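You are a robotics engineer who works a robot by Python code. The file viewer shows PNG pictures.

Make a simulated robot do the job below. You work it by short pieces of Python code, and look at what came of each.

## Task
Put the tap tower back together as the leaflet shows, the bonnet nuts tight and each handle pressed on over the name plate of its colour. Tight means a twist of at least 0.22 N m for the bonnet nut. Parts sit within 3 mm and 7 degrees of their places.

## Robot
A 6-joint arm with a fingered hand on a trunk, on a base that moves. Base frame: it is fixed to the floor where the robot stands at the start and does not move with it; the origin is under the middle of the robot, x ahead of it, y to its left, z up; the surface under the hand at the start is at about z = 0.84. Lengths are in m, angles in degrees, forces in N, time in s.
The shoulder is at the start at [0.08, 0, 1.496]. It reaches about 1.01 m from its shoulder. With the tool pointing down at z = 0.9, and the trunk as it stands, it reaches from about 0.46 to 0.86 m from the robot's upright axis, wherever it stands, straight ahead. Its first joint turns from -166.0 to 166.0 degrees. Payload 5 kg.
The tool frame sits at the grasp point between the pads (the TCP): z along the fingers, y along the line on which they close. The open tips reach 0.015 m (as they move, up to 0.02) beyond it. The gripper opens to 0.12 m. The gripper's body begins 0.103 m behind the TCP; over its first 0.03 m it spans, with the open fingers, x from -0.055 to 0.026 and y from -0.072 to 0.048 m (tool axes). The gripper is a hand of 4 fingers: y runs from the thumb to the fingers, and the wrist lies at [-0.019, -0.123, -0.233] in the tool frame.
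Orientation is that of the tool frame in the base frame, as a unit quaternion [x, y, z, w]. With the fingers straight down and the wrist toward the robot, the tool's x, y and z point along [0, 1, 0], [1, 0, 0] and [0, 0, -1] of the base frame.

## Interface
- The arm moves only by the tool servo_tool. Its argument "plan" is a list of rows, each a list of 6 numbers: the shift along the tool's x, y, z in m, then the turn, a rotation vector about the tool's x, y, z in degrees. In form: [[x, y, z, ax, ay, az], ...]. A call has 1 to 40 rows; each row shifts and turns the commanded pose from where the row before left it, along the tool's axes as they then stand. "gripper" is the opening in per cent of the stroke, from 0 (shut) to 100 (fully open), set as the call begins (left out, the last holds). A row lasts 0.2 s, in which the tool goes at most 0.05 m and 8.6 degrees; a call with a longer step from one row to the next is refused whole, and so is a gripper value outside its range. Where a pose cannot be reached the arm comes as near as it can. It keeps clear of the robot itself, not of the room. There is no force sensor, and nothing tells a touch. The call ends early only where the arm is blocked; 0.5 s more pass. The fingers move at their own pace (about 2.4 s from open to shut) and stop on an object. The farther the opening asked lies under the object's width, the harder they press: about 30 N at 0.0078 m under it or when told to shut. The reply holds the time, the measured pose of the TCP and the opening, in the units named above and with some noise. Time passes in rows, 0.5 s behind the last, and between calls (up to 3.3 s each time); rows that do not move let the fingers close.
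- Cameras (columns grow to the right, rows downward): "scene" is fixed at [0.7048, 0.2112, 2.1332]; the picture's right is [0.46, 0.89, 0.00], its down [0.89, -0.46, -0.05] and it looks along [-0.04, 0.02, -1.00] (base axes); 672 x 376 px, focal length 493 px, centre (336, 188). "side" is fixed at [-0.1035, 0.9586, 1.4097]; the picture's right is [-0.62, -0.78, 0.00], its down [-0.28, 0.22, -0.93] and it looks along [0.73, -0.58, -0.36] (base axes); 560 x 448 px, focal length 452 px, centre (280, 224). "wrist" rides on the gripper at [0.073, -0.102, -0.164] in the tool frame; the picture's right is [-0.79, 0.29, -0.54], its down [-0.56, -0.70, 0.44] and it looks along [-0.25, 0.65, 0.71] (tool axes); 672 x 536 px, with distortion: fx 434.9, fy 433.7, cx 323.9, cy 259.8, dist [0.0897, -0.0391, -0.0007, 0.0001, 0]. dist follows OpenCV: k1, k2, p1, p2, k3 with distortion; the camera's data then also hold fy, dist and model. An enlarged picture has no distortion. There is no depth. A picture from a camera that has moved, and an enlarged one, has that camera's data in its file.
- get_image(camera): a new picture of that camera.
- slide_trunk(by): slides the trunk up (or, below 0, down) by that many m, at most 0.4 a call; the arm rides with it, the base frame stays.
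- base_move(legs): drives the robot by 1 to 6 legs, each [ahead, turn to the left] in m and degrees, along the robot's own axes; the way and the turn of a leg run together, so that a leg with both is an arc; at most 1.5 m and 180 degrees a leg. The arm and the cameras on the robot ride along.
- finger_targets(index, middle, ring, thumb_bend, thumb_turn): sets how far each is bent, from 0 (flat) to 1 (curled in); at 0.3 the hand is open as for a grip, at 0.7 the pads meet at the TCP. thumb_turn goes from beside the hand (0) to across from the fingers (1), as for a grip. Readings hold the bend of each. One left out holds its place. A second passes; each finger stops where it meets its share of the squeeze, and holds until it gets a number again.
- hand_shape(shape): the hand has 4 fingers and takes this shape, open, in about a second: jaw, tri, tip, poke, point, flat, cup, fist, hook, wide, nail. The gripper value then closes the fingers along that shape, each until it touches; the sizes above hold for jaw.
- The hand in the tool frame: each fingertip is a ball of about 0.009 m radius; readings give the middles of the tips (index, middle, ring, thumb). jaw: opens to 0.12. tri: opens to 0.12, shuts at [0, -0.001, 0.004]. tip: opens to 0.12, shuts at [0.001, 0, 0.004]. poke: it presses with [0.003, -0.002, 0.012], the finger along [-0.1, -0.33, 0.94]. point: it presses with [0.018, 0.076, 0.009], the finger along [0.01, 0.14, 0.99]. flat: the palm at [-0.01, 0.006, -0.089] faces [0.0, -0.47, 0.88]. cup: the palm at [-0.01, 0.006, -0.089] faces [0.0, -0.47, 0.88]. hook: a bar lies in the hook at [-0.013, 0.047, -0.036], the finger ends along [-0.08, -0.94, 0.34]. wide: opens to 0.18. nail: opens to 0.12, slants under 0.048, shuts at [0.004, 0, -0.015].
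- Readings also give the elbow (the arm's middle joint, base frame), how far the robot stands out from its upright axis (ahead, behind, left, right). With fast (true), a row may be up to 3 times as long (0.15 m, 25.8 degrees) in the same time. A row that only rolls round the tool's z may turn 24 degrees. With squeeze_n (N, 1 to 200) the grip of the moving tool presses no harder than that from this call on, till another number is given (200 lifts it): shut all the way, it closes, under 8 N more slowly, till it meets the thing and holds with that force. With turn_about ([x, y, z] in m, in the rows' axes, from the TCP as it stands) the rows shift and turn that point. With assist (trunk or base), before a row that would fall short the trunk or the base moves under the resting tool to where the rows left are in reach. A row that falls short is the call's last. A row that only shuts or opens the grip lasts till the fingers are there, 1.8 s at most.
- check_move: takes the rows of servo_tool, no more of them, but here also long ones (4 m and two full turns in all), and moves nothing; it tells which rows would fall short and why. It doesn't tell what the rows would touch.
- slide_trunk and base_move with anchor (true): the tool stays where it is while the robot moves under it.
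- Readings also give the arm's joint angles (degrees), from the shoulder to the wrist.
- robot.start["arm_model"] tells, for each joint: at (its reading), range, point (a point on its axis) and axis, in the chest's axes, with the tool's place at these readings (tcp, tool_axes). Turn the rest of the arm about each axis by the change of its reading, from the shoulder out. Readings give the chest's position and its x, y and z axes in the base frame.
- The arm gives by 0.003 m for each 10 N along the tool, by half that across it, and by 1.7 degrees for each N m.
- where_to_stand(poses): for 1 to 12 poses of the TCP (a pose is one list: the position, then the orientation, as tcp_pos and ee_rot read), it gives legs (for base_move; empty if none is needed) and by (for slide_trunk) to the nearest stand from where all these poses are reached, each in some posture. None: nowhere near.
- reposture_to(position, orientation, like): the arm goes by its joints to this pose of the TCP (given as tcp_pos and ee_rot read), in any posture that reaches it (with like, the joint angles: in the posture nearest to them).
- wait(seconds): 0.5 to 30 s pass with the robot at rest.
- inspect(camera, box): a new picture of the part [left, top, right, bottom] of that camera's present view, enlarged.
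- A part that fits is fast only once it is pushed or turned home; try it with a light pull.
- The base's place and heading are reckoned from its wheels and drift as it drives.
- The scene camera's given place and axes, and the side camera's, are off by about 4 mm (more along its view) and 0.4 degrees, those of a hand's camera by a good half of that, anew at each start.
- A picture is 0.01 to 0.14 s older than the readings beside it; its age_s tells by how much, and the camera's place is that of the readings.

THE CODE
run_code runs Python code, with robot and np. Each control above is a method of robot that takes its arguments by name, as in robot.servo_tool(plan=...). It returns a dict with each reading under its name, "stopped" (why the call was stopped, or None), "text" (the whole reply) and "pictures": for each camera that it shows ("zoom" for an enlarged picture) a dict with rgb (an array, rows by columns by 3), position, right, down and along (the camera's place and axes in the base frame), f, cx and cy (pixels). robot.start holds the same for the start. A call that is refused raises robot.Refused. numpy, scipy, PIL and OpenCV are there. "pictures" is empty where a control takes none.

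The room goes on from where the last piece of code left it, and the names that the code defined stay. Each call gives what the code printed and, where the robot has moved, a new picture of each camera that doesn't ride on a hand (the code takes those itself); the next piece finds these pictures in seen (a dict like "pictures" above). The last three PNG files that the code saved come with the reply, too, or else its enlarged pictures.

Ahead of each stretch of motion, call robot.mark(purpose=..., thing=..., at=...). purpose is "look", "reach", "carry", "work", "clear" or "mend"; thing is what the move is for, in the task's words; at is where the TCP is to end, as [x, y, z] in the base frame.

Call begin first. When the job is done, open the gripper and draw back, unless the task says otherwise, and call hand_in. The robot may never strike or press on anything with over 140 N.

Request:
begin()

```text
The code runs in /workdir/runs/start0.
t: 0.0
tcp_pos: [0.5011, 0.5098, 1.2043]
ee_rot: [0.708, 0.707, 0.0, 0.0]
grip_width: 0.1194
shape: jaw
bend: [0.3, 0.3, 0.3, 0.3, 0.97]
fingertips: [[0.0079, 0.0683, 0.0042], [-0.0146, 0.0688, 0.0051], [-0.0356, 0.069, 0.0002], [-0.0001, -0.069, 0.0025]]
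joint angles: [-58.7, 42.9, 0.0, 91.9, -33.2, -110.0, 40.1]
elbow: [0.2393, 0.2607, 1.2235]
trunk travel left (down, up): [-0.775, 0.065]
robot x, y, heading: [-0.0018, 0.0, -0.1]
stands out: [0.593, 0.296, 0.601, 0.338]
chest position: [0.0003, 0.0003, 1.4951]
chest axes: [[1.0, 0.0, -0.0001], [0.0, 1.0, -0.0002], [0.0001, 0.0002, 1.0]]
at 0 s; pictures: scene, side
```

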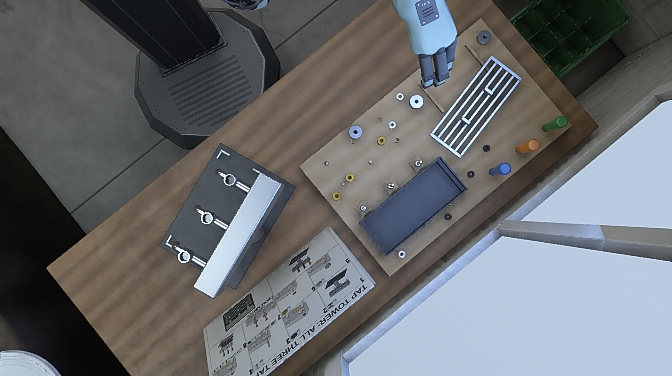

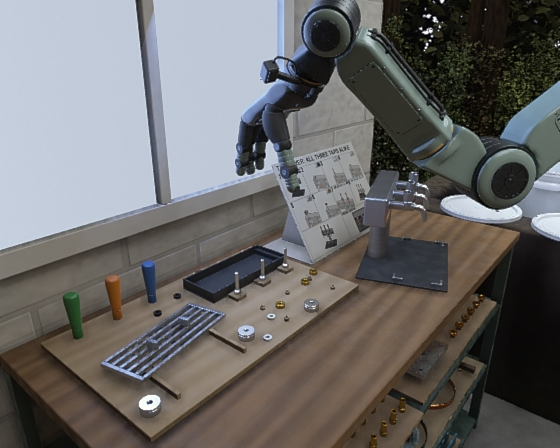

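```python
from PIL import Image
import os
print(robot.start.keys())
print(robot.start["arm_model"])
def save(p,name): Image.fromarray(p['rgb']).save(name)
r=robot.inspect(camera="side",box=[270,135,380,270]); p=r['pictures']; print(p.keys(), p['zoom']['rgb'].shape, r['text'])
save(p['zoom'],'a.png')
r=robot.inspect(camera="scene",box=[195,220,385,376]); save(r['pictures']['zoom'],'b.png')
r=robot.get_image(camera="wrist"); save(r['pictures']['wrist'],'c.png')
```

```text
dict_keys(['stopped', 'text', 't', 'tcp_pos', 'ee_rot', 'grip_width', 'shape', 'bend', 'fingertips', 'joint angles', 'elbow', 'trunk travel left (down, up)', 'robot x, y, heading', 'stands out', 'chest position', 'chest axes', 'pictures', 'arm_model'])
{'at': [-58.71, 42.95, 0.0, 91.94, -33.16, -110.01, 40.12], 'range': [[-164.0, 164.0], [-66.0, 124.0], [0.0, 0.0], [2.0, 147.0], [-164.0, 164.0], [-115.0, 115.0], [-172.0, 172.0]], 'point': [[0.0799, -0.0003, 0.1051], [0.0799, -0.0003, 0.0001], [0.1231, 0.0708, -0.0893], [0.2387, 0.261, -0.2715], [0.2929, 0.3502, -0.2221], [0.3779, 0.4901, -0.059], [0.4201, 0.4901, -0.1149]], 'axis': [[0.0001, 0.0002, -1.0], [0.8545, -0.5194, 0.0], [0.0, 0.0, 0.0], [0.8545, -0.5194, 0.0], [0.3679, 0.6053, 0.7059], [0.5148, -0.7648, 0.3874], [0.6017, 0.0003, -0.7988]], 'slides': [False, False, False, False, False, False, False], 'tcp': [0.5008, 0.5096, -0.292], 'tool_axes': [[0.0, 1.0, 0.0004], [1.0, 0.0, -0.0002], [-0.0002, 0.0004, -1.0]]}
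dict_keys(['zoom']) (448, 560, 3) 3.32 times; it has an f, cx and cy of its own
at 0 s; pictures: a.png, b.png, c.png
```

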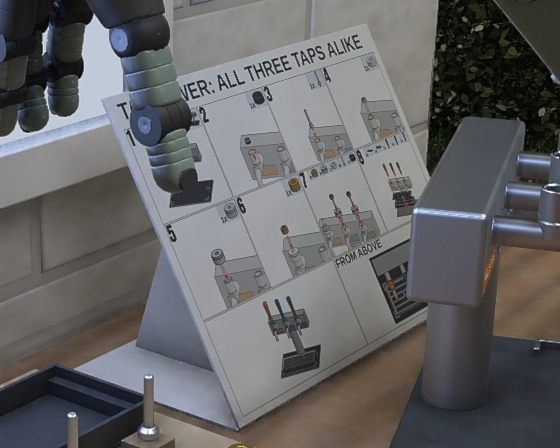

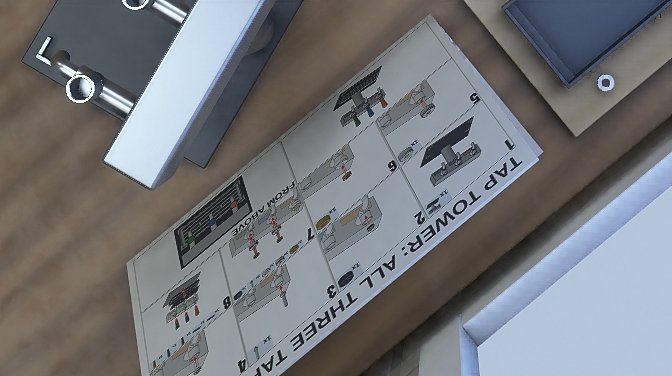

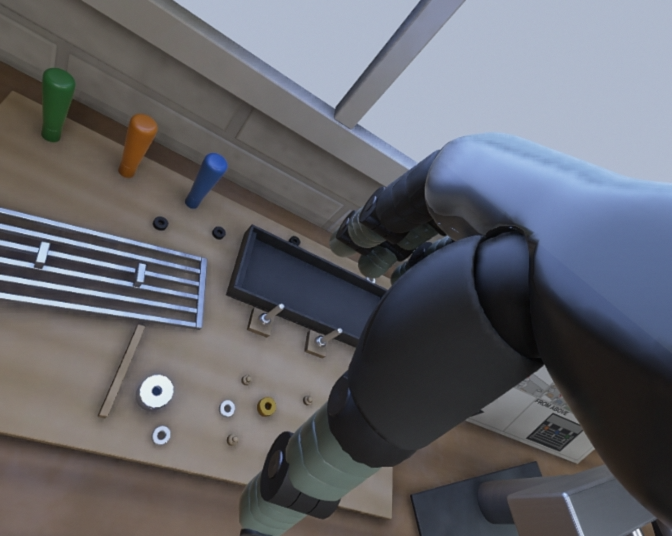

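```python
import cv2
def zoom(cam,box,name=None):
    r=robot.inspect(camera=cam,box=box); p=r['pictures']['zoom']
    if name: save(p,name)
    return p
z1=zoom("side",[275,140,370,216],'a.png')
z2=zoom("side",[280,190,375,266],'b.png')
z3=zoom("scene",[270,220,382,283],'c.png')
for z in (z1,z2,z3): print({k:v for k,v in z.items() if k!='rgb'}, z['rgb'].shape)
```

```text
{'position': array([-0.1035,  0.9586,  1.4097]), 'right': array([-0.6222, -0.7829,  0.    ]), 'down': array([-0.2816,  0.2238, -0.9331]), 'along': array([ 0.7305, -0.5805, -0.3597]), 'f': 2663.3, 'cx': 29.5, 'cy': 495.2, 'age_s': 0.071} (448, 560, 3)
{'position': array([-0.1035,  0.9586,  1.4097]), 'right': array([-0.6222, -0.7829,  0.    ]), 'down': array([-0.2816,  0.2238, -0.9331]), 'along': array([ 0.7305, -0.5805, -0.3597]), 'f': 2663.3, 'cx': 0.0, 'cy': 200.4, 'age_s': 0.071} (448, 560, 3)
{'position': array([0.7048, 0.2112, 2.1332]), 'right': array([0.4555, 0.8902, 0.    ]), 'down': array([ 0.8892, -0.455 , -0.0477]), 'along': array([-0.0425,  0.0217, -0.9989]), 'f': 2941.4, 'cx': 395.7, 'cy': -191.0, 'age_s': 0.058} (376, 672, 3)
at 0 s; pictures: a.png, b.png, c.png
```

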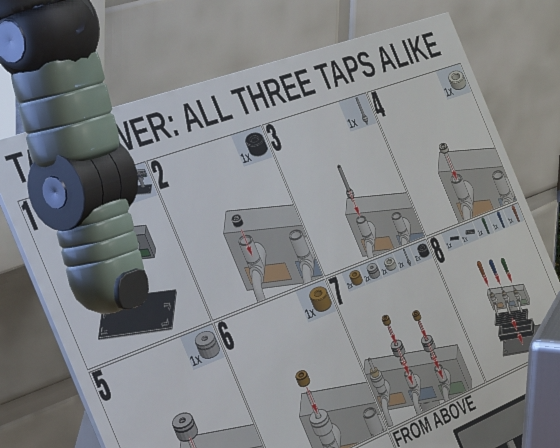

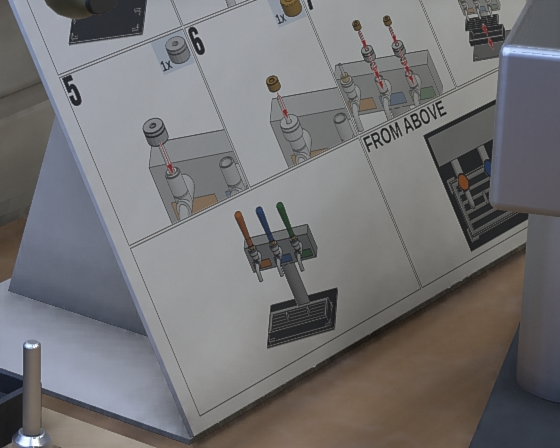

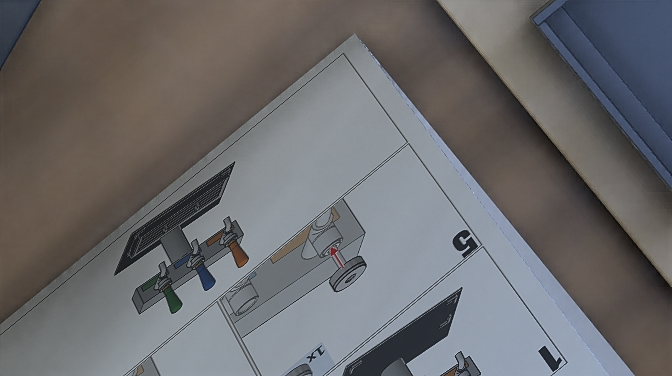

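```python
def mosaic(cam,box,s=6):
    base=robot.get_image(camera=cam)['pictures'][cam]
    H,W=base['rgb'].shape[:2]
    bw,bh=W/s,H/s
    l,t,r_,b=box
    out=np.zeros((int((b-t)*s),int((r_-l)*s),3),np.uint8)
    f=base['f']*s; cx=(base['cx']-l)*s; cy=(base['cy']-t)*s
    xs=np.arange(l,r_-2,bw-4); ys=np.arange(t,b-2,bh-4)
    for y in ys:
        for x in xs:
            x0=min(x,W-bw);y0=min(y,H-bh)
            z=robot.inspect(camera=cam,box=[int(x0),int(y0),int(x0+bw),int(y0+bh)])['pictures']['zoom']
            k=f/z['f']
            M=np.array([[k,0,cx-k*z['cx']],[0,k,cy-k*z['cy']]])
            w=cv2.warpAffine(z['rgb'],M,(out.shape[1],out.shape[0]),flags=cv2.INTER_CUBIC)
            m=cv2.warpAffine(np.ones(z['rgb'].shape[:2],np.uint8),M,(out.shape[1],out.shape[0]),flags=cv2.INTER_NEAREST)
            m=cv2.erode(m,np.ones((5,5),np.uint8))
            out[m>0]=w[m>0]
    p=dict(base); p['rgb']=out;p['f']=f;p['cx']=cx;p['cy']=cy
    return p
SC0=mosaic("scene",[130,0,600,376])
SD0=mosaic("side",[20,130,480,448])
save(SC0,'sc0.png'); save(SD0,'sd0.png')
print(SC0['rgb'].shape,SD0['rgb'].shape)
```

```text
(2256, 2820, 3) (1908, 2760, 3)
at 0 s; pictures: none, as the robot has not moved
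```

View /workdir/runs/start0/sc0.png

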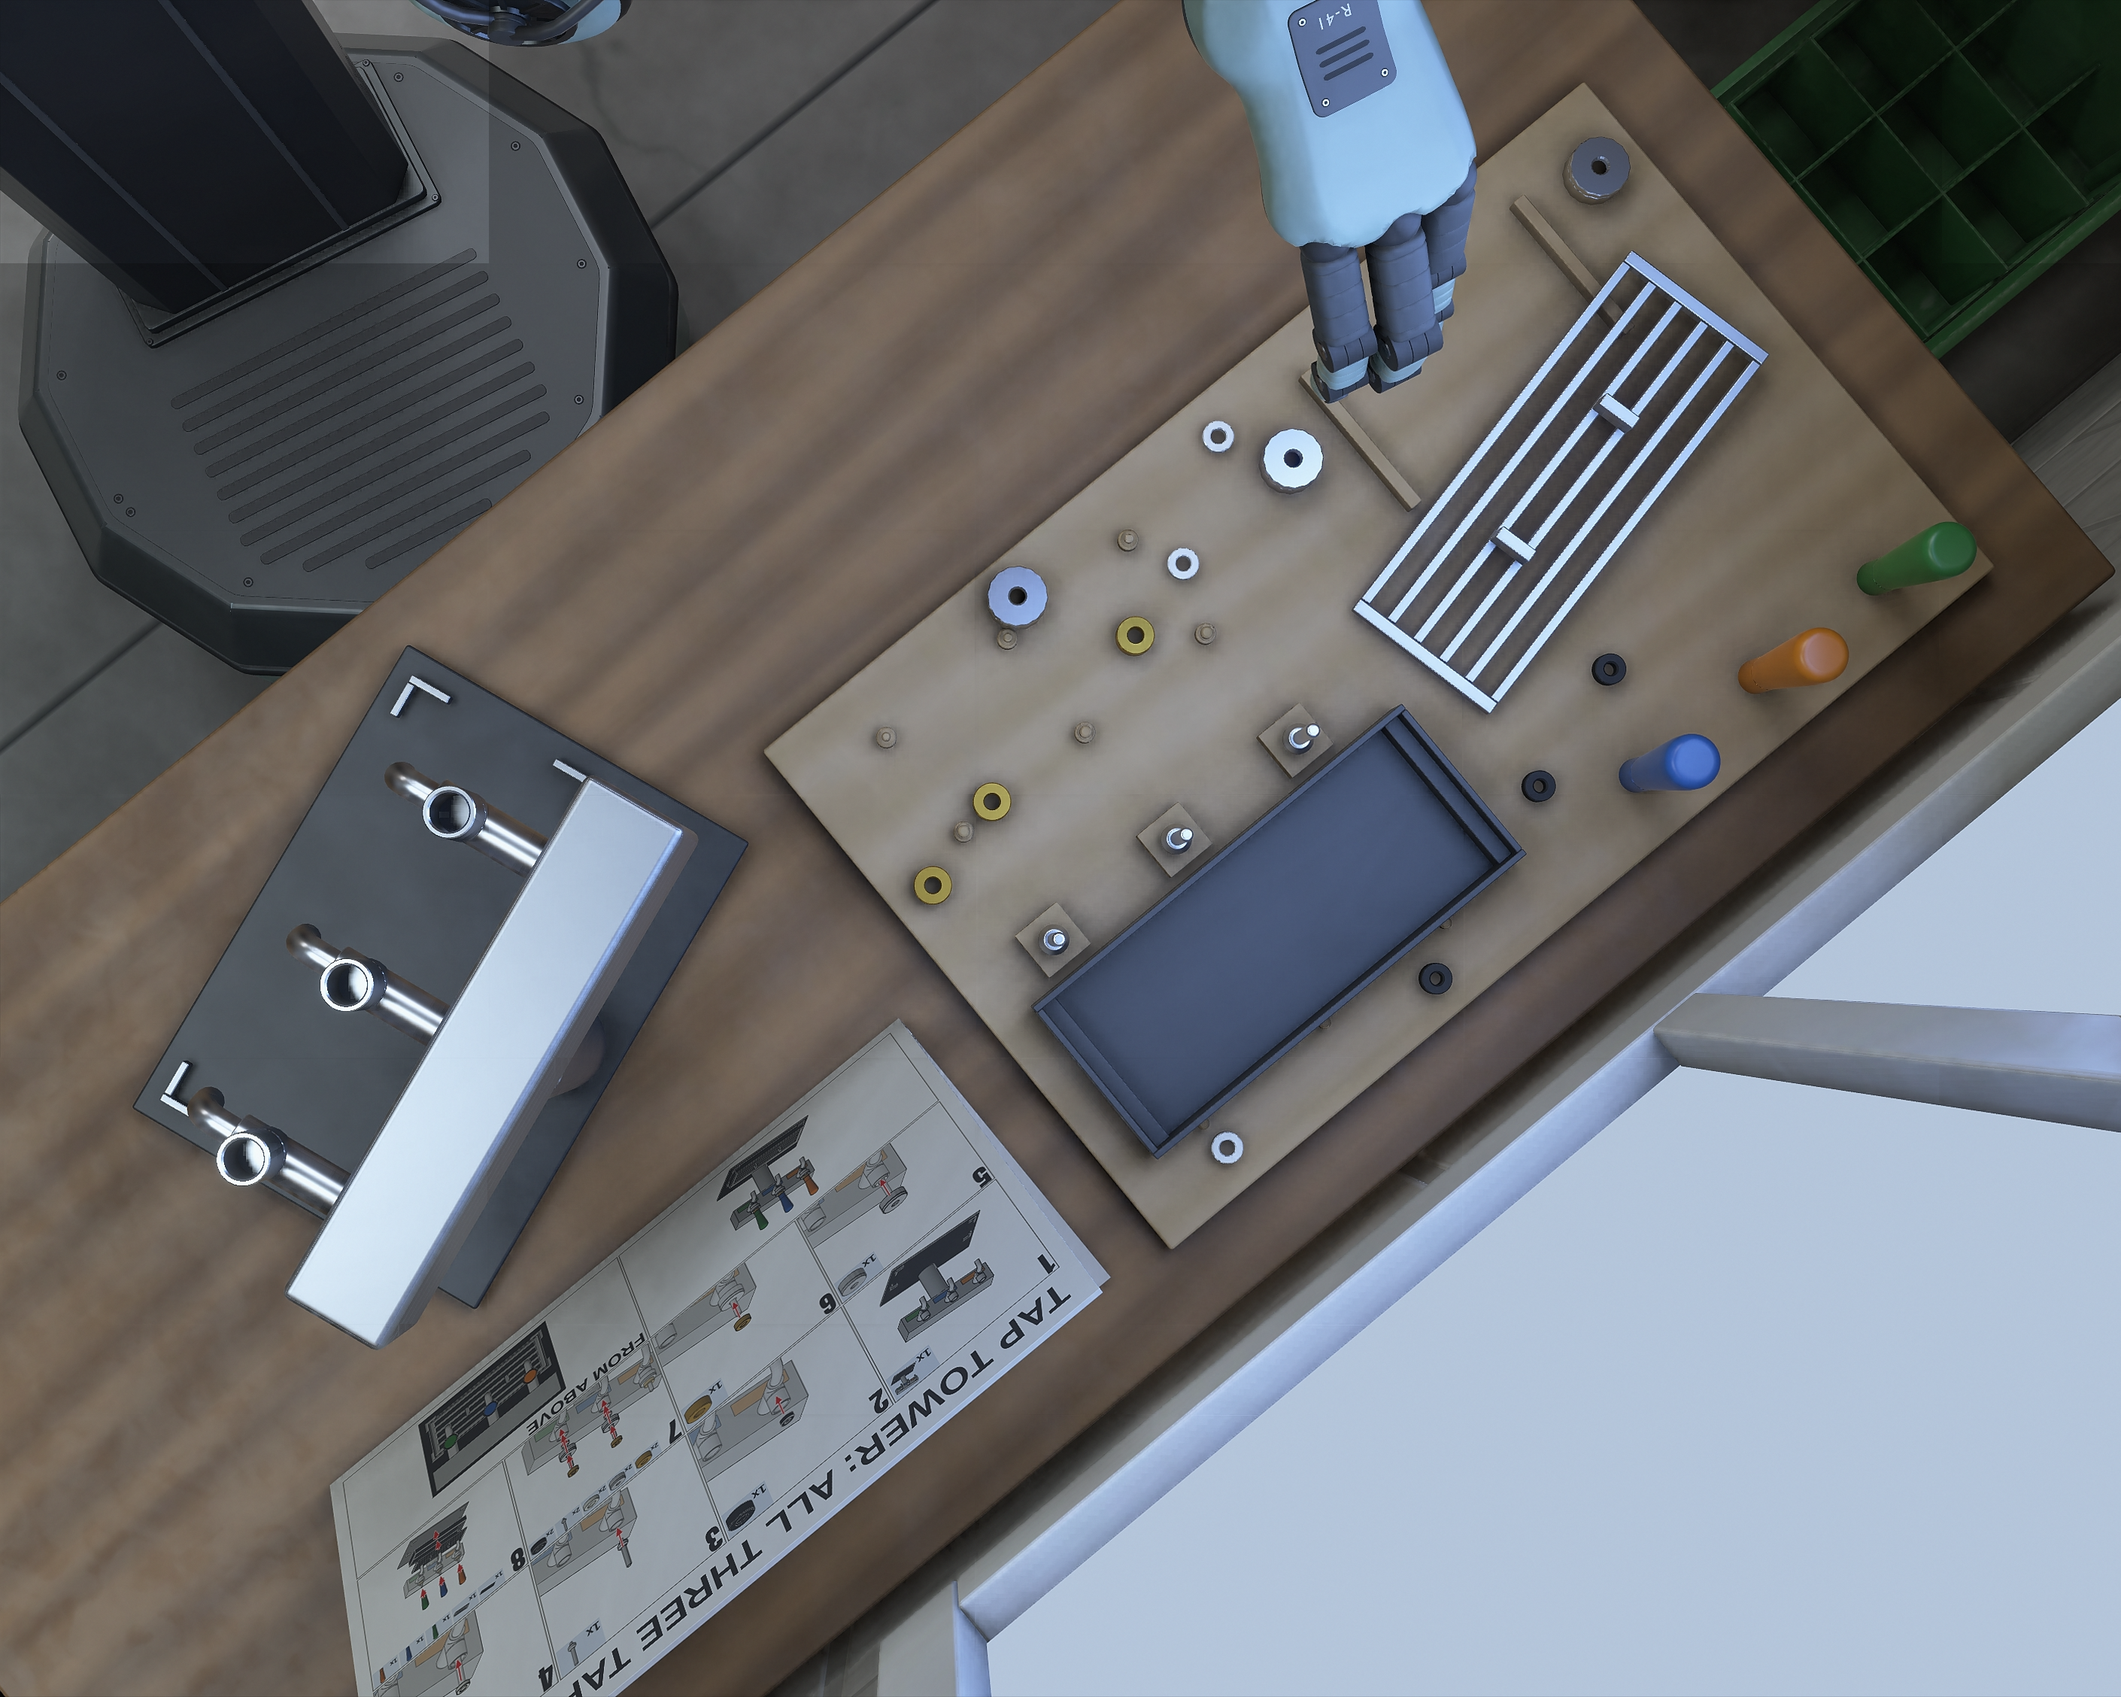

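View /workdir/runs/start0/sd0.png

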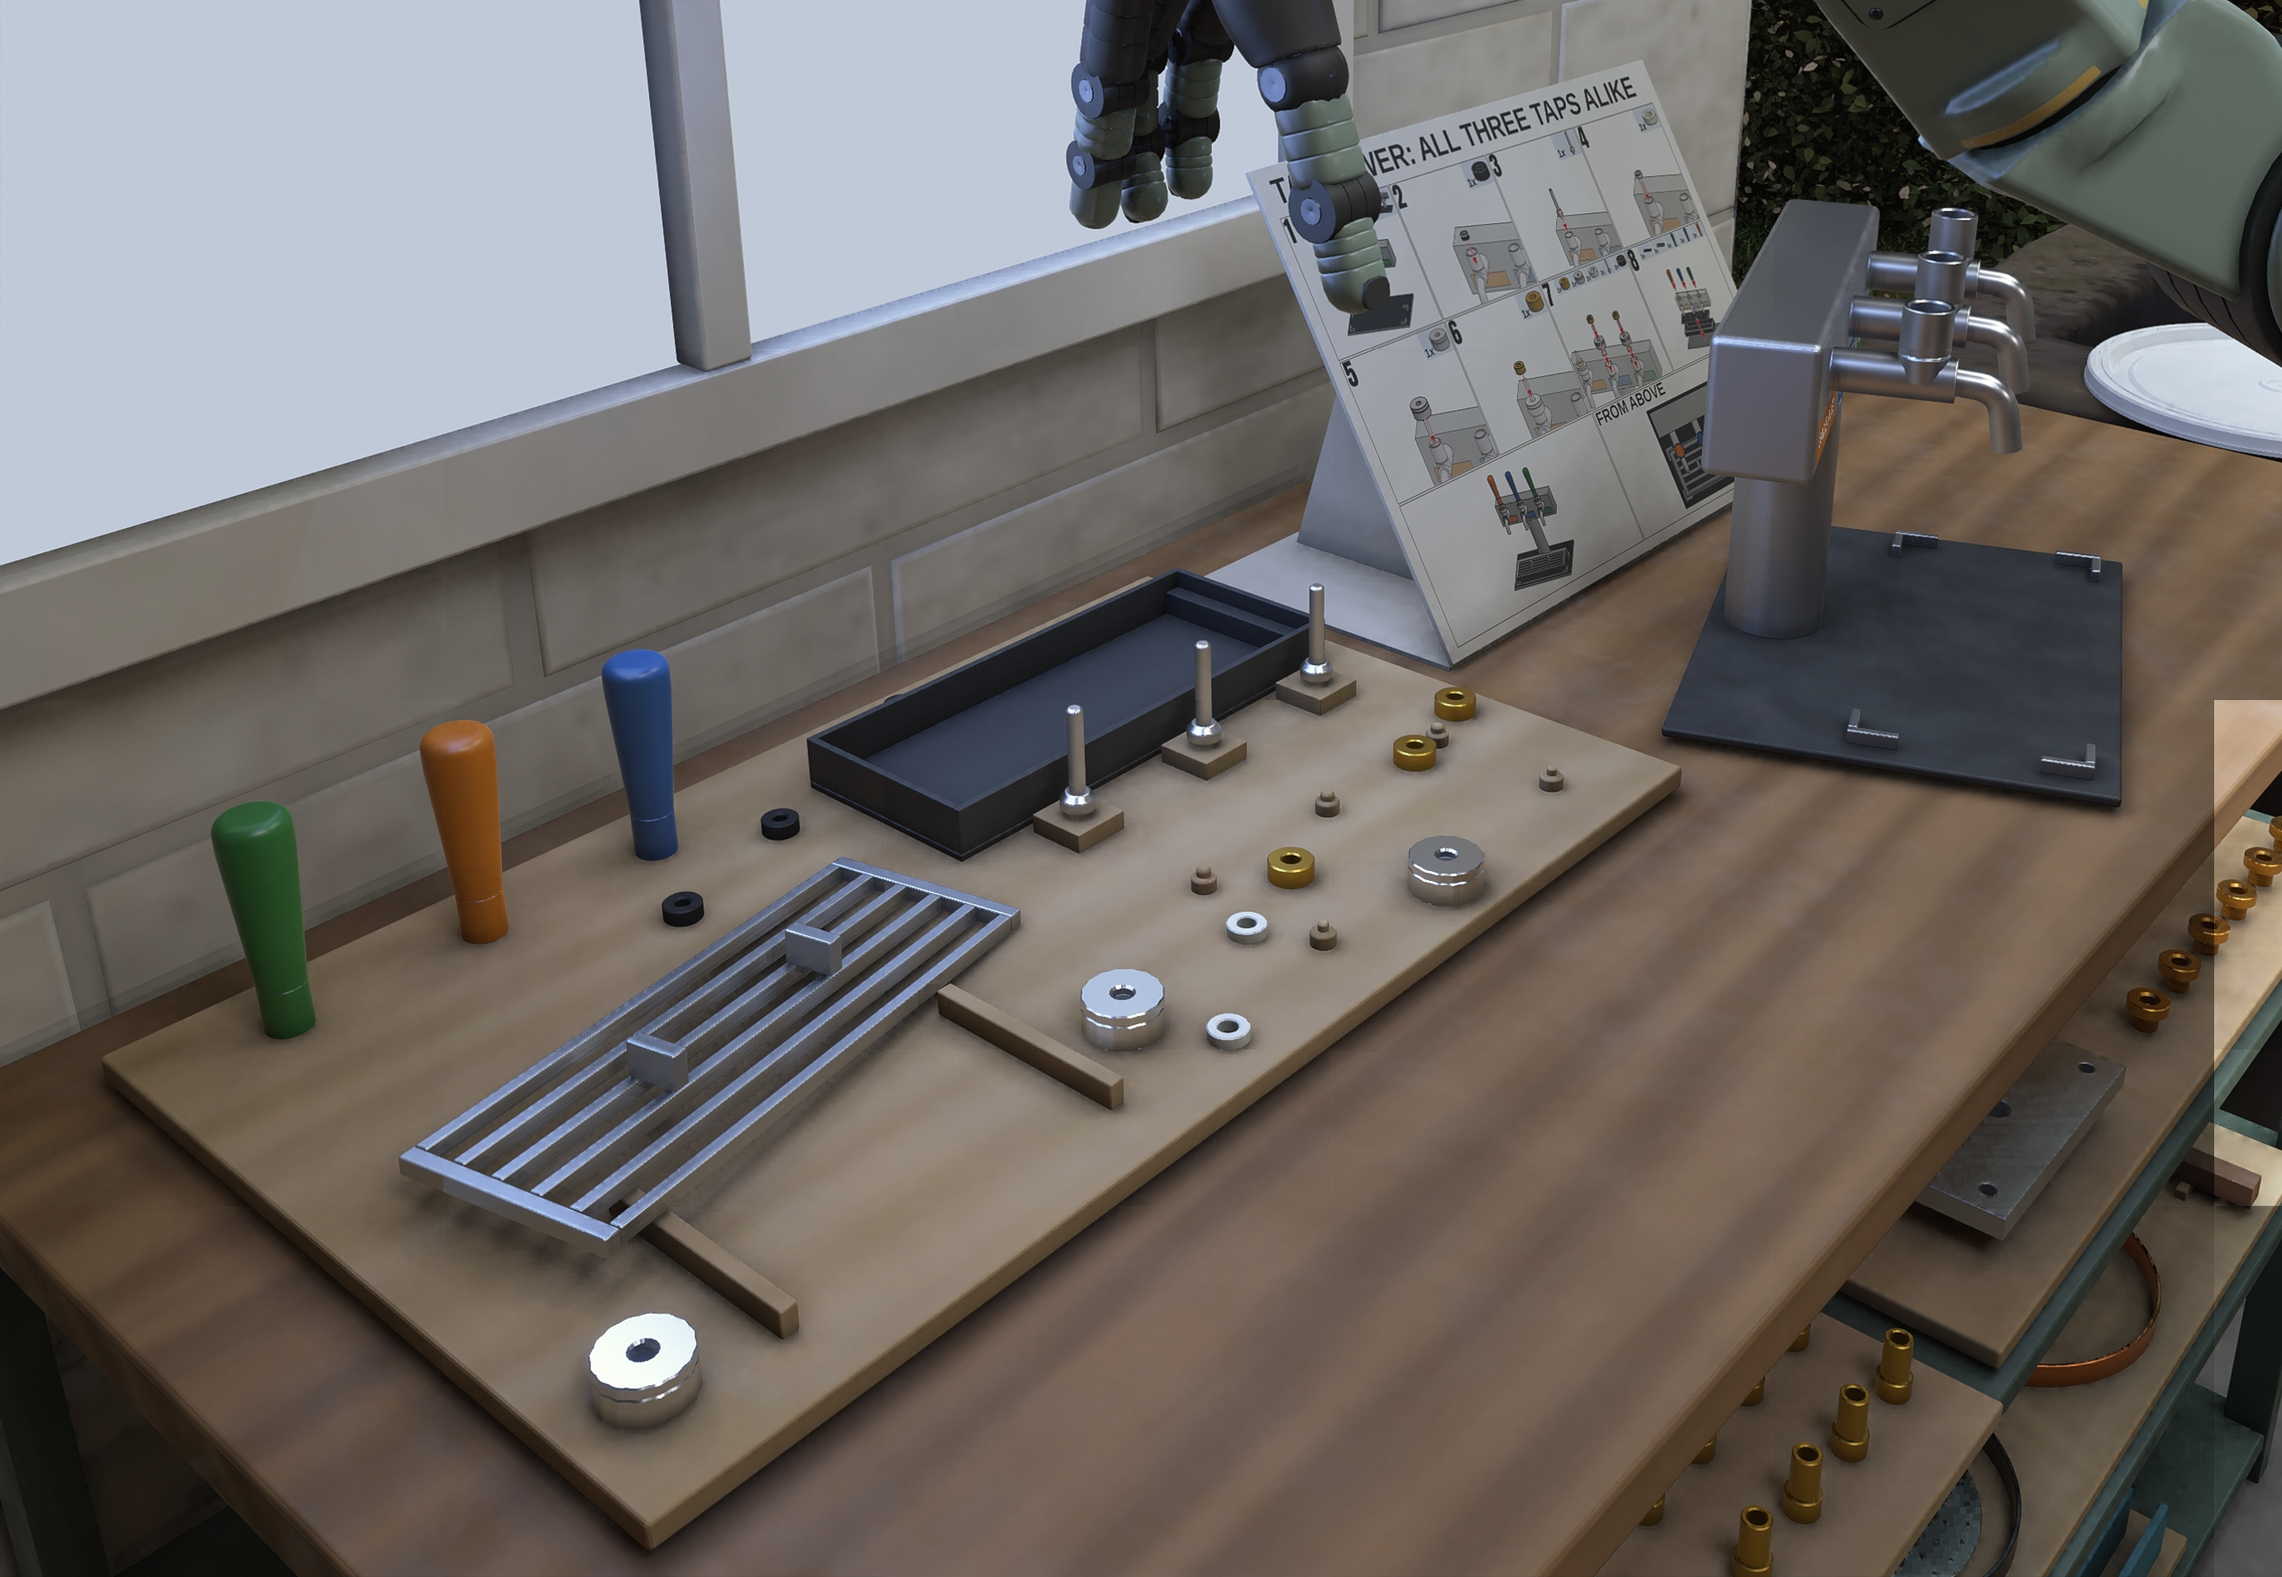

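```python
ks=2820/2156; kd=2760/2309
# sheet corners: side TL,TR,BL + a mid point
src=np.float32([[1297,222],[1672,105],[1473,656],[1613,421]])*kd
# grid: width 4, rows: 2 rows + bottom
def rect(img,src,dst,size):
    Hh=cv2.getPerspectiveTransform(np.float32(src),np.float32(dst)); return cv2.warpPerspective(img,Hh,size,flags=cv2.INTER_CUBIC)
src=np.float32([[1297,222],[1672,105],[1473,656],[1664,543]])*kd
dst=[[50,150],[1850,150],[50,1350],[950,1350]]
src=np.float32([[1297,222],[1672,105],[1664,543],[1473,656]])*kd
dst=[[50,150],[1850,150],[950,1350],[50,1350]]
Image.fromarray(rect(SD0['rgb'],src,dst,(1900,1400))).save('l1.png')
src=np.float32([[1076,1292],[737,1560],[628,1277],[915,1053]])*ks
src=np.float32([[1076,1292],[569,1703],[628,1277],[911,1053]])*ks
dst=[[50,150],[1400,150],[950,1350],[50,1350]]
Image.fromarray(rect(SC0['rgb'],src,dst,(1900,1400))).save('l2.png')
```

```text
at 0 s; pictures: l1.png, l2.png
```

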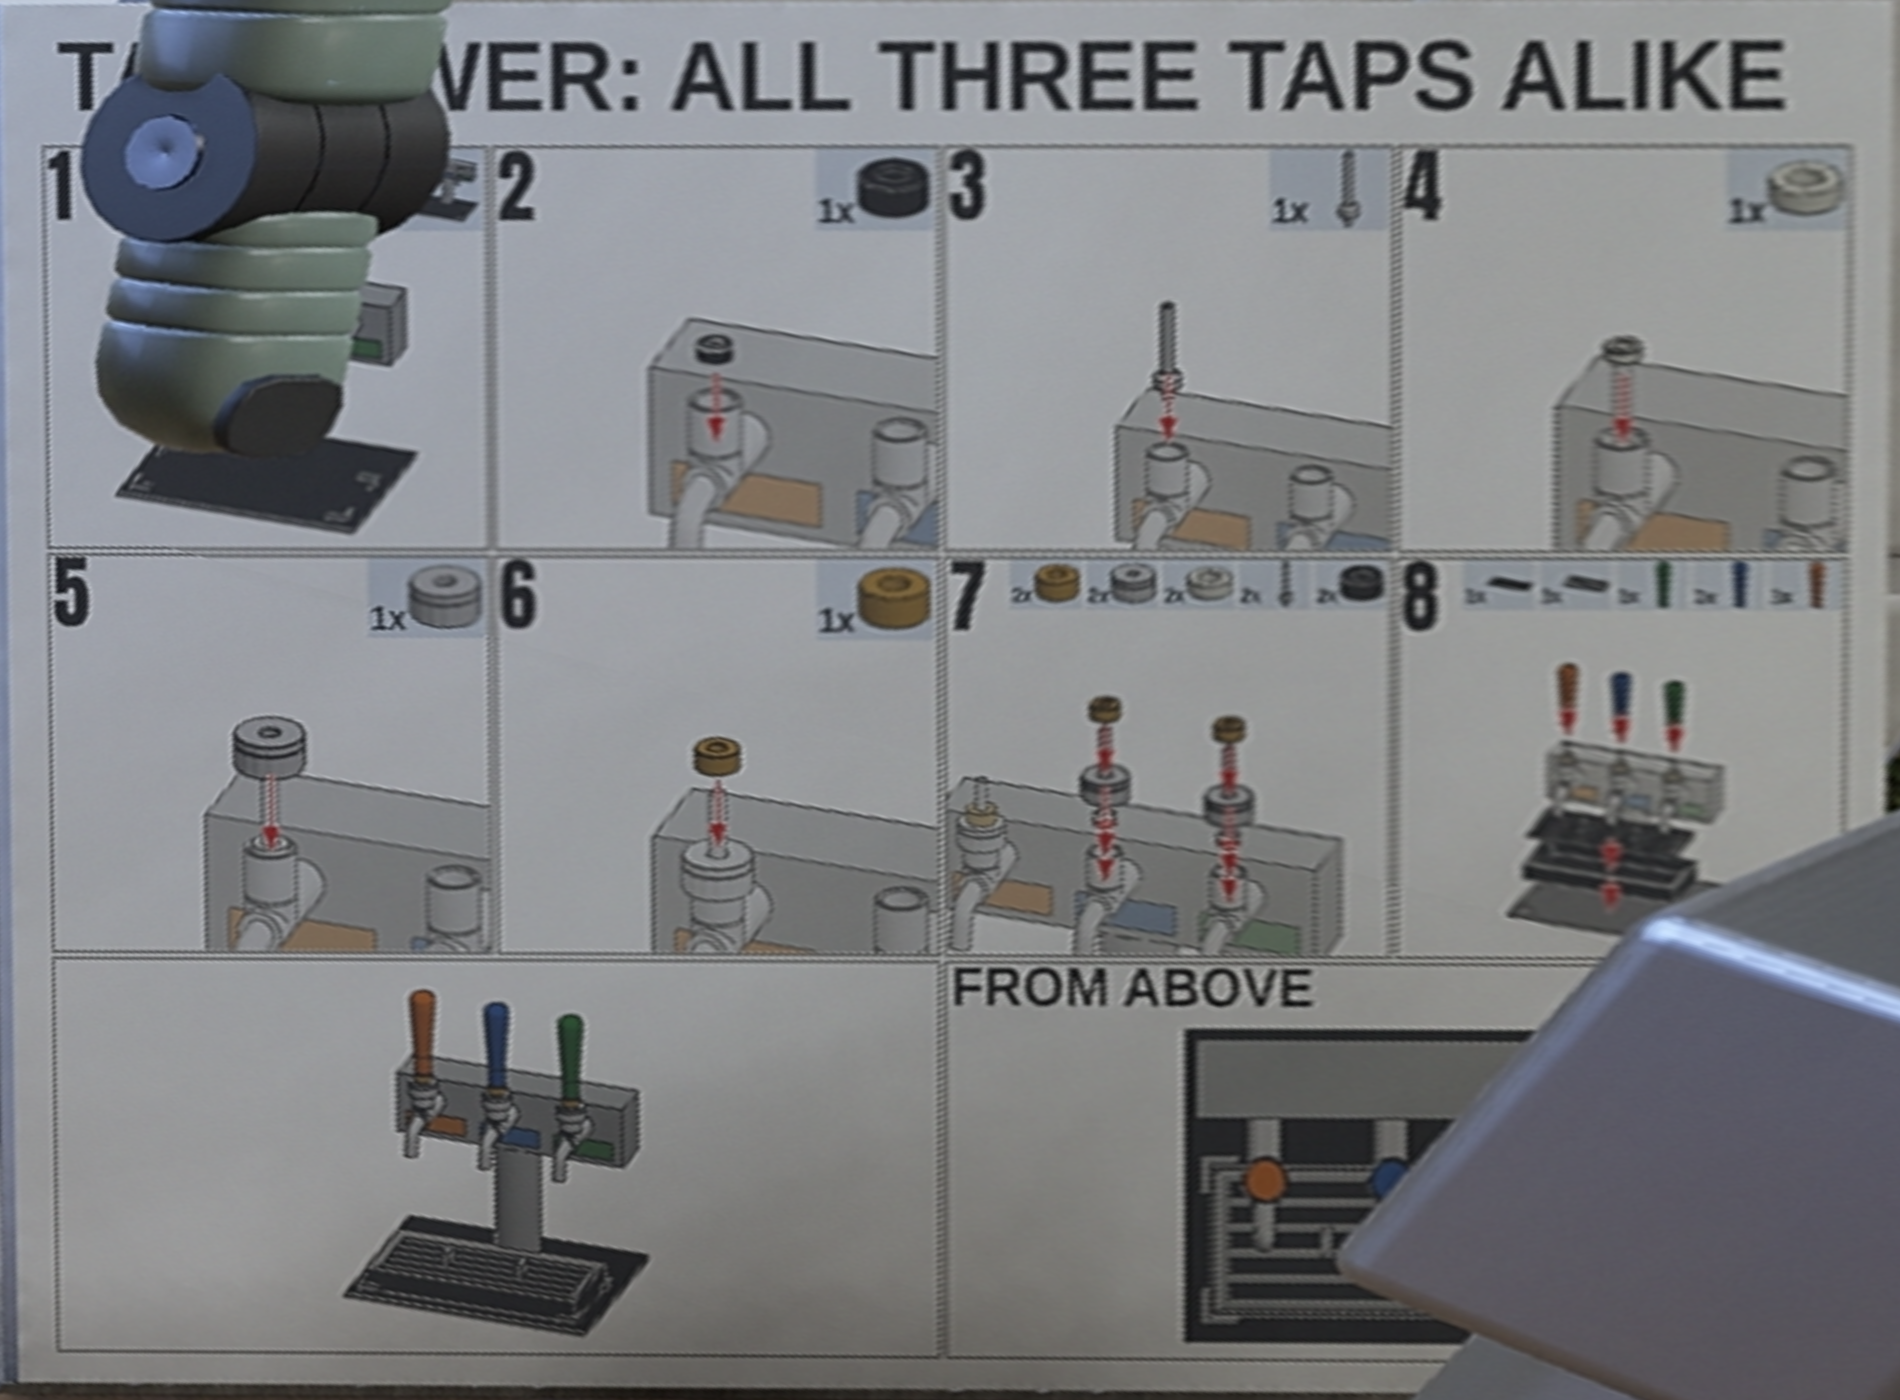

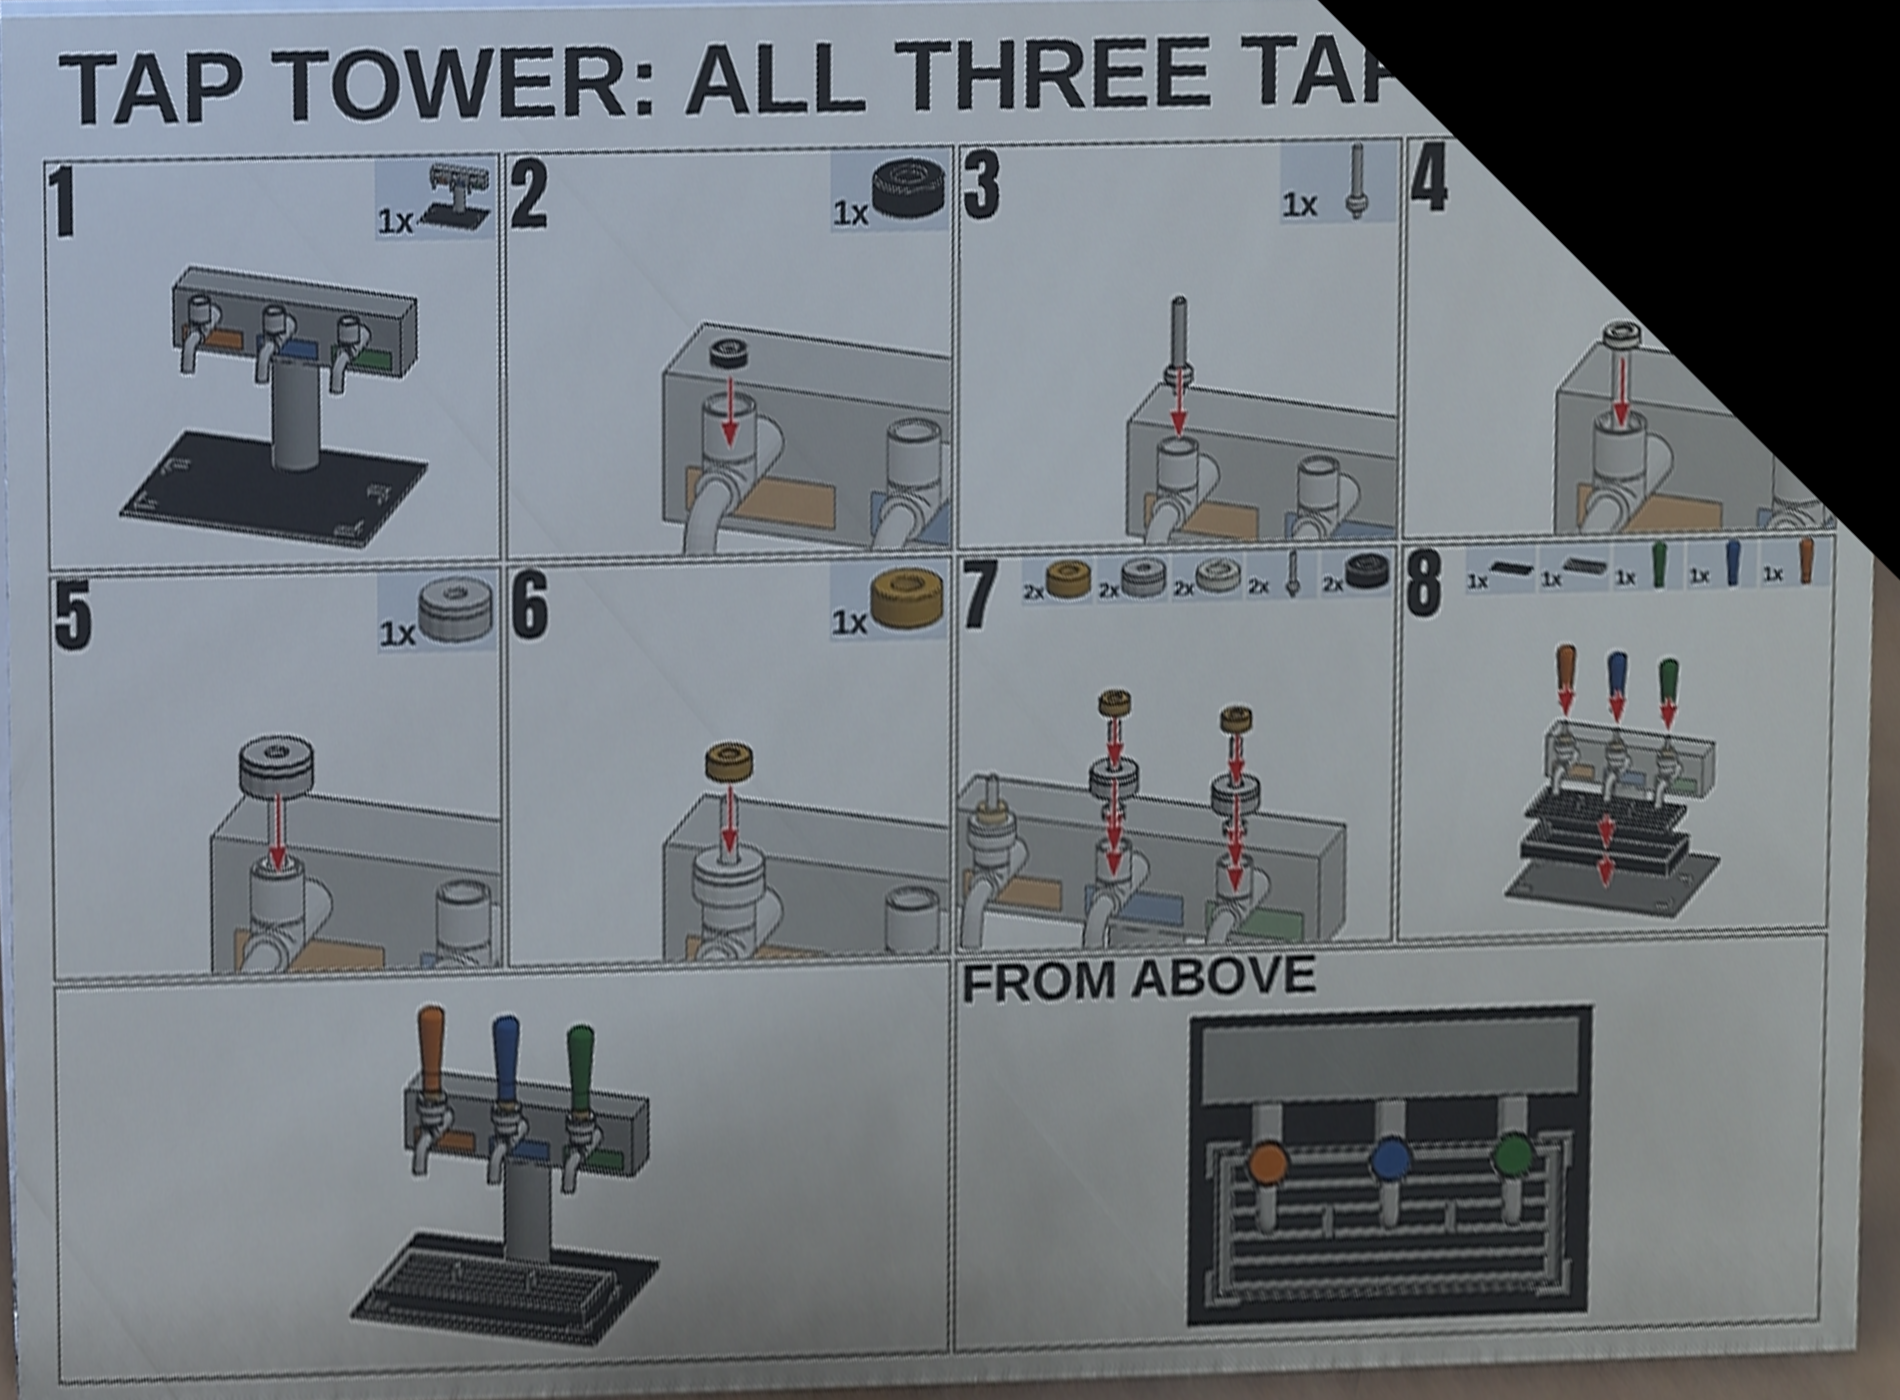

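```python
from scipy.spatial.transform import Rotation as Rot
from scipy.optimize import least_squares
np.set_printoptions(precision=4,suppress=True,linewidth=160)
def Rm(p):
    M=np.array([p['right'],p['down'],p['along']],float).T
    U,_,Vt=np.linalg.svd(M); return U@Vt
def ray(p,u,v):
    d=Rm(p)@np.array([(u-p['cx'])/p['f'],(v-p['cy'])/p['f'],1.]); return np.array(p['position'],float),d/np.linalg.norm(d)
def proj(p,X):
    c=(np.asarray(X,float)-p['position'])@Rm(p); return np.stack([p['cx']+p['f']*c[...,0]/c[...,2],p['cy']+p['f']*c[...,1]/c[...,2]],-1)
def onz(p,u,v,z):
    o,d=ray(p,u,v); return o+d*(z-o[2])/d[2]
def tri(obs):
    A=np.zeros((3,3));b=np.zeros(3);rs=[ray(*o) for o in obs]
    for o,d in rs:
        M=np.eye(3)-np.outer(d,d);A+=M;b+=M@o
    X=np.linalg.solve(A,b)
    return X,[float(np.linalg.norm(np.cross(X-o,d))) for o,d in rs]
pts={
'nutA':((1626,169),(651,1366)),
'nutB':((1314,466),(1136,1004)),
'nutC':((1034,605),(1463,864)),
'wA':((1238,443),(1243,1038)),
'wB':((1202,572),(1261,934)),
'cA':((1154,645),(1306,870)),
'cB':((1008,814),(1431,755)),
'cC':((948,899),(1472,706)),
'sA':((1635,680),(691,913)),
'sB':((1564,799),(789,828)),
'lA':((1334,742),(1087,716)),
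'lB':((1205,849),(1216,651)),
'lC':((1076,954),(1332,593)),
'hG':((1983,557),(255,826)),
'hO':((1852,665),(462,742)),
'hB':((1720,773),(644,669)),
't1':((456,825),(1950,311)),
't2':((352,1000),(1964,261)),
't3':((247,1177),(1977,217)),
'bd1':((1610,85),(657,1542)),
'bd2':((777,764),(1699,777)),
'bd3':((2026,575),(104,1072)),
'pl1':((415,657),(2146,809)),
'pl2':((760,857),(1682,740)),
'pl3':((136,1125),(2147,570)),
'tr1':((1425,716),(971,820)),
'tr2':((1551,867),(817,747)),
'tr3':((1176,1177),(1192,576)),
'gr1':((1658,256),(617,1255)),
'gr2':((1797,361),(405,1170)),
'gr3':((1518,724),(851,868)),
'gr4':((1376,618),(1032,922)),
}
P0={}
for k,(a,b) in pts.items():
    X,e=tri([(SC0,a[0]*ks,a[1]*ks),(SD0,b[0]*kd,b[1]*kd)]);P0[k]=X;print(k,X,np.array(e)*1000)
```

```text
nutA [0.4789 0.7617 0.8773] [2.6729 2.6729]
nutB [0.5487 0.5255 0.8777] [1.8256 1.8256]
nutC [0.5468 0.3494 0.8782] [1.3517 1.3517]
wA [0.516  0.496  0.8664] [1.7824 1.7824]
wB [0.5721 0.444  0.8666] [1.7715 1.7715]
cA [0.5966 0.3999 0.8706] [1.3732 1.3732]
cB [0.6437 0.2832 0.8707] [1.0427 1.0427]
cC [0.6706 0.2314 0.8709] [0.7529 0.7529]
sA [0.7374 0.6326 0.8692] [2.2103 2.2103]
sB [0.7784 0.5654 0.8693] [1.8891 1.8891]
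lA [0.6918 0.4534 0.9274] [1.4587 1.4587]
lB [0.7112 0.3654 0.9272] [1.2841 1.2841]
lC [0.7293 0.2779 0.9276] [0.7831 0.7831]
hG [0.7606 0.7946 0.9604] [1.9293 1.9293]
hO [0.7795 0.7067 0.9606] [2.0092 2.0092]
hB [0.7981 0.6186 0.9608] [1.8744 1.8744]
t1 [0.5405 0.0389 1.0801] [0.0234 0.0234]
t2 [ 0.5912 -0.0407  1.0805] [0.3045 0.3045]
t3 [ 0.642  -0.1206  1.081 ] [0.8893 0.8893]
bd1 [0.4281 0.784  0.8593] [2.4015 2.4015]
bd2 [0.5584 0.1802 0.8599] [0.7357 0.7357]
bd3 [0.7854 0.8607 0.8612] [2.0056 2.0056]
pl1 [0.4083 0.0234 0.8529] [0.4303 0.4303]
pl2 [0.6001 0.1473 0.8526] [0.3933 0.3933]
pl3 [ 0.5734 -0.2351  0.8545] [1.5525 1.5525]
tr1 [0.7013 0.5122 0.8894] [1.1337 1.1337]
tr2 [0.8069 0.5352 0.8904] [1.3486 1.3486]
tr3 [0.863  0.2724 0.8898] [0.2487 0.2487]
gr1 [0.5313 0.7517 0.8818] [1.7774 1.7774]
gr2 [0.6197 0.7933 0.8828] [2.4008 2.4008]
gr3 [0.7286 0.5608 0.8697] [0.5303 0.5303]
gr4 [0.6398 0.5187 0.8684] [1.5008 1.5008]
at 0 s; pictures: none, as the robot has not moved
```

```python
for i in range(3):
    r=robot.get_image(camera="wrist"); print([k for k in r.keys()]); p=r['pictures']['wrist']; print({k:v for k,v in p.items() if k!='rgb'}); print(r['text'])
z=zoom("wrist",[100,330,212,419]); print({k:v for k,v in z.items() if k!='rgb'},z['rgb'].shape)
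z=zoom("wrist",[0,0,672,536],'a.png'); print({k:v for k,v in z.items() if k!='rgb'},z['rgb'].shape)
print([m for m in dir(robot) if not m.startswith('_')])
```

```text
['stopped', 'text', 'taken', 'pictures']
{'position': array([0.3998, 0.5824, 1.367 ]), 'right': array([ 0.288 , -0.7895,  0.542 ]), 'down': array([-0.7007, -0.5595, -0.4428]), 'along': array([ 0.6528, -0.2523, -0.7143]), 'f': 434.9, 'cx': 323.9, 'cy': 259.8, 'fy': 433.7, 'dist': array([ 0.0897, -0.0391, -0.0007,  0.0001,  0.    ]), 'model': 'radial', 'age_s': 0.027}
taken
['stopped', 'text', 'taken', 'pictures']
{'position': array([0.3998, 0.5824, 1.367 ]), 'right': array([ 0.288 , -0.7895,  0.542 ]), 'down': array([-0.7007, -0.5595, -0.4428]), 'along': array([ 0.6528, -0.2523, -0.7143]), 'f': 434.9, 'cx': 323.9, 'cy': 259.8, 'fy': 433.7, 'dist': array([ 0.0897, -0.0391, -0.0007,  0.0001,  0.    ]), 'model': 'radial', 'age_s': 0.027}
taken
['stopped', 'text', 'taken', 'pictures']
{'position': array([0.3998, 0.5824, 1.367 ]), 'right': array([ 0.288 , -0.7895,  0.542 ]), 'down': array([-0.7007, -0.5595, -0.4428]), 'along': array([ 0.6528, -0.2523, -0.7143]), 'f': 434.9, 'cx': 323.9, 'cy': 259.8, 'fy': 433.7, 'dist': array([ 0.0897, -0.0391, -0.0007,  0.0001,  0.    ]), 'model': 'radial', 'age_s': 0.027}
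taken
{'position': array([0.3998, 0.5824, 1.367 ]), 'right': array([ 0.288 , -0.7895,  0.542 ]), 'down': array([-0.7007, -0.5595, -0.4428]), 'along': array([ 0.6528, -0.2523, -0.7143]), 'f': 2648.2, 'cx': 1338.7, 'cy': -419.9, 'age_s': 0.027} (538, 672, 3)
{'position': array([0.3998, 0.5824, 1.367 ]), 'right': array([ 0.288 , -0.7895,  0.542 ]), 'down': array([-0.7007, -0.5595, -0.4428]), 'along': array([ 0.6528, -0.2523, -0.7143]), 'f': 446.9, 'cx': 324.5, 'cy': 260.5, 'age_s': 0.027} (538, 672, 3)
['Refused', 'start']
at 0 s; pictures: a.png
```

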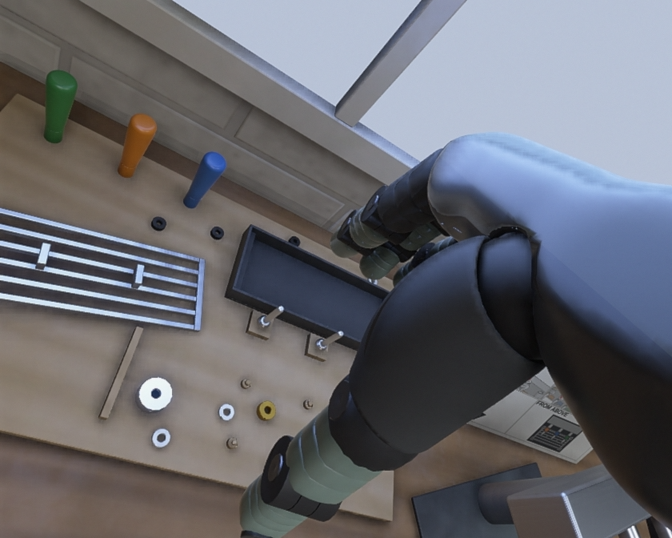

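```python
from scipy import ndimage as ndi
SIZE={'scene':(672,376),'side':(560,448),'wrist':(672,536)}
def basecam(cam):
    p=robot.get_image(camera=cam)['pictures'][cam]; p['cam']=cam; return p
def projraw(p,X):
    c=(np.asarray(X,float)-p['position'])@Rm(p); x=c[0]/c[2];y=c[1]/c[2]
    if 'dist' in p:
        k1,k2=p['dist'][:2]; r2=x*x+y*y; s=1+k1*r2+k2*r2*r2; x*=s;y*=s
    return np.array([p['cx']+p['f']*x,p['cy']+p.get('fy',p['f'])*y])
def look(cam,X,s=6,base=None):
    base=base or basecam(cam); W,H=SIZE[cam]; u,v=projraw(base,X)
    bw,bh=int(round(W/s)),int(round(H/s))
    l=int(np.clip(round(u-bw/2),0,W-bw)); t=int(np.clip(round(v-bh/2),0,H-bh))
    z=robot.inspect(camera=cam,box=[l,t,l+bw,t+bh])['pictures']['zoom']; z['cam']=cam; z['inview']=(0<u<W and 0<v<H); return z
def crop(p,X,h=100,k=2):
    u,v=proj(p,X) if len(X)==3 else X
    M=np.array([[k,0,h*k-k*(u-0.5)-0.5],[0,k,h*k-k*(v-0.5)-0.5]])
    q=dict(p); q['rgb']=cv2.warpAffine(p['rgb'],M,(int(2*h*k),int(2*h*k)),flags=cv2.INTER_CUBIC)
    q['f']=p['f']*k; q['cx']=(p['cx']-u)*k+h*k; q['cy']=(p['cy']-v)*k+h*k
    return q
def sheet(ims,n,name,labels=None):
    ims=[(i['rgb'] if isinstance(i,dict) else i).copy() for i in ims]
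    h=max(i.shape[0] for i in ims);w=max(i.shape[1] for i in ims)
    out=np.zeros((h*((len(ims)+n-1)//n),w*n,3),np.uint8)
    for j,i in enumerate(ims):
        if labels: cv2.putText(i,str(labels[j]),(4,16),cv2.FONT_HERSHEY_SIMPLEX,0.5,(255,255,0),1,cv2.LINE_AA)
        out[j//n*h:j//n*h+i.shape[0],j%n*w:j%n*w+i.shape[1]]=i
    Image.fromarray(out).save(name)
Z0={}
for cam in ('scene','side','wrist'):
    b=basecam(cam)
    for k,X in P0.items():
        z=look(cam,X,base=b)
        if z['inview']: Z0[cam,k]=z
names=['nutA','nutB','wA','cA','sA','lA','t1','hO']
sheet([crop(Z0['side',k],P0[k]-[0,0,0.005 if k[0] not in 'lh' else 0.045],h=(60 if k[0] not in 'lh' else 130),k=(3.5 if k[0] not in 'lh' else 3.5*60/130)) for k in names],4,'a.png',names)
names=['nutB','wA','cA','sA','lA','lB','hO','wB']
sheet([crop(Z0['wrist',k],P0[k]-[0,0,0.005 if k[0] not in 'lh' else 0.035],h=(120 if k[0] not in 'lh' else 240),k=(1.75 if k[0] not in 'lh' else 0.875)) for k in names],4,'b.png',names)
names=['nutA','nutB','wA','cA','sA','t1','t2','t3']
sheet([crop(Z0['scene',k],P0[k],h=60,k=3.5) for k in names],4,'c.png',names)
```

```text
at 0 s; pictures: a.png, b.png, c.png
```

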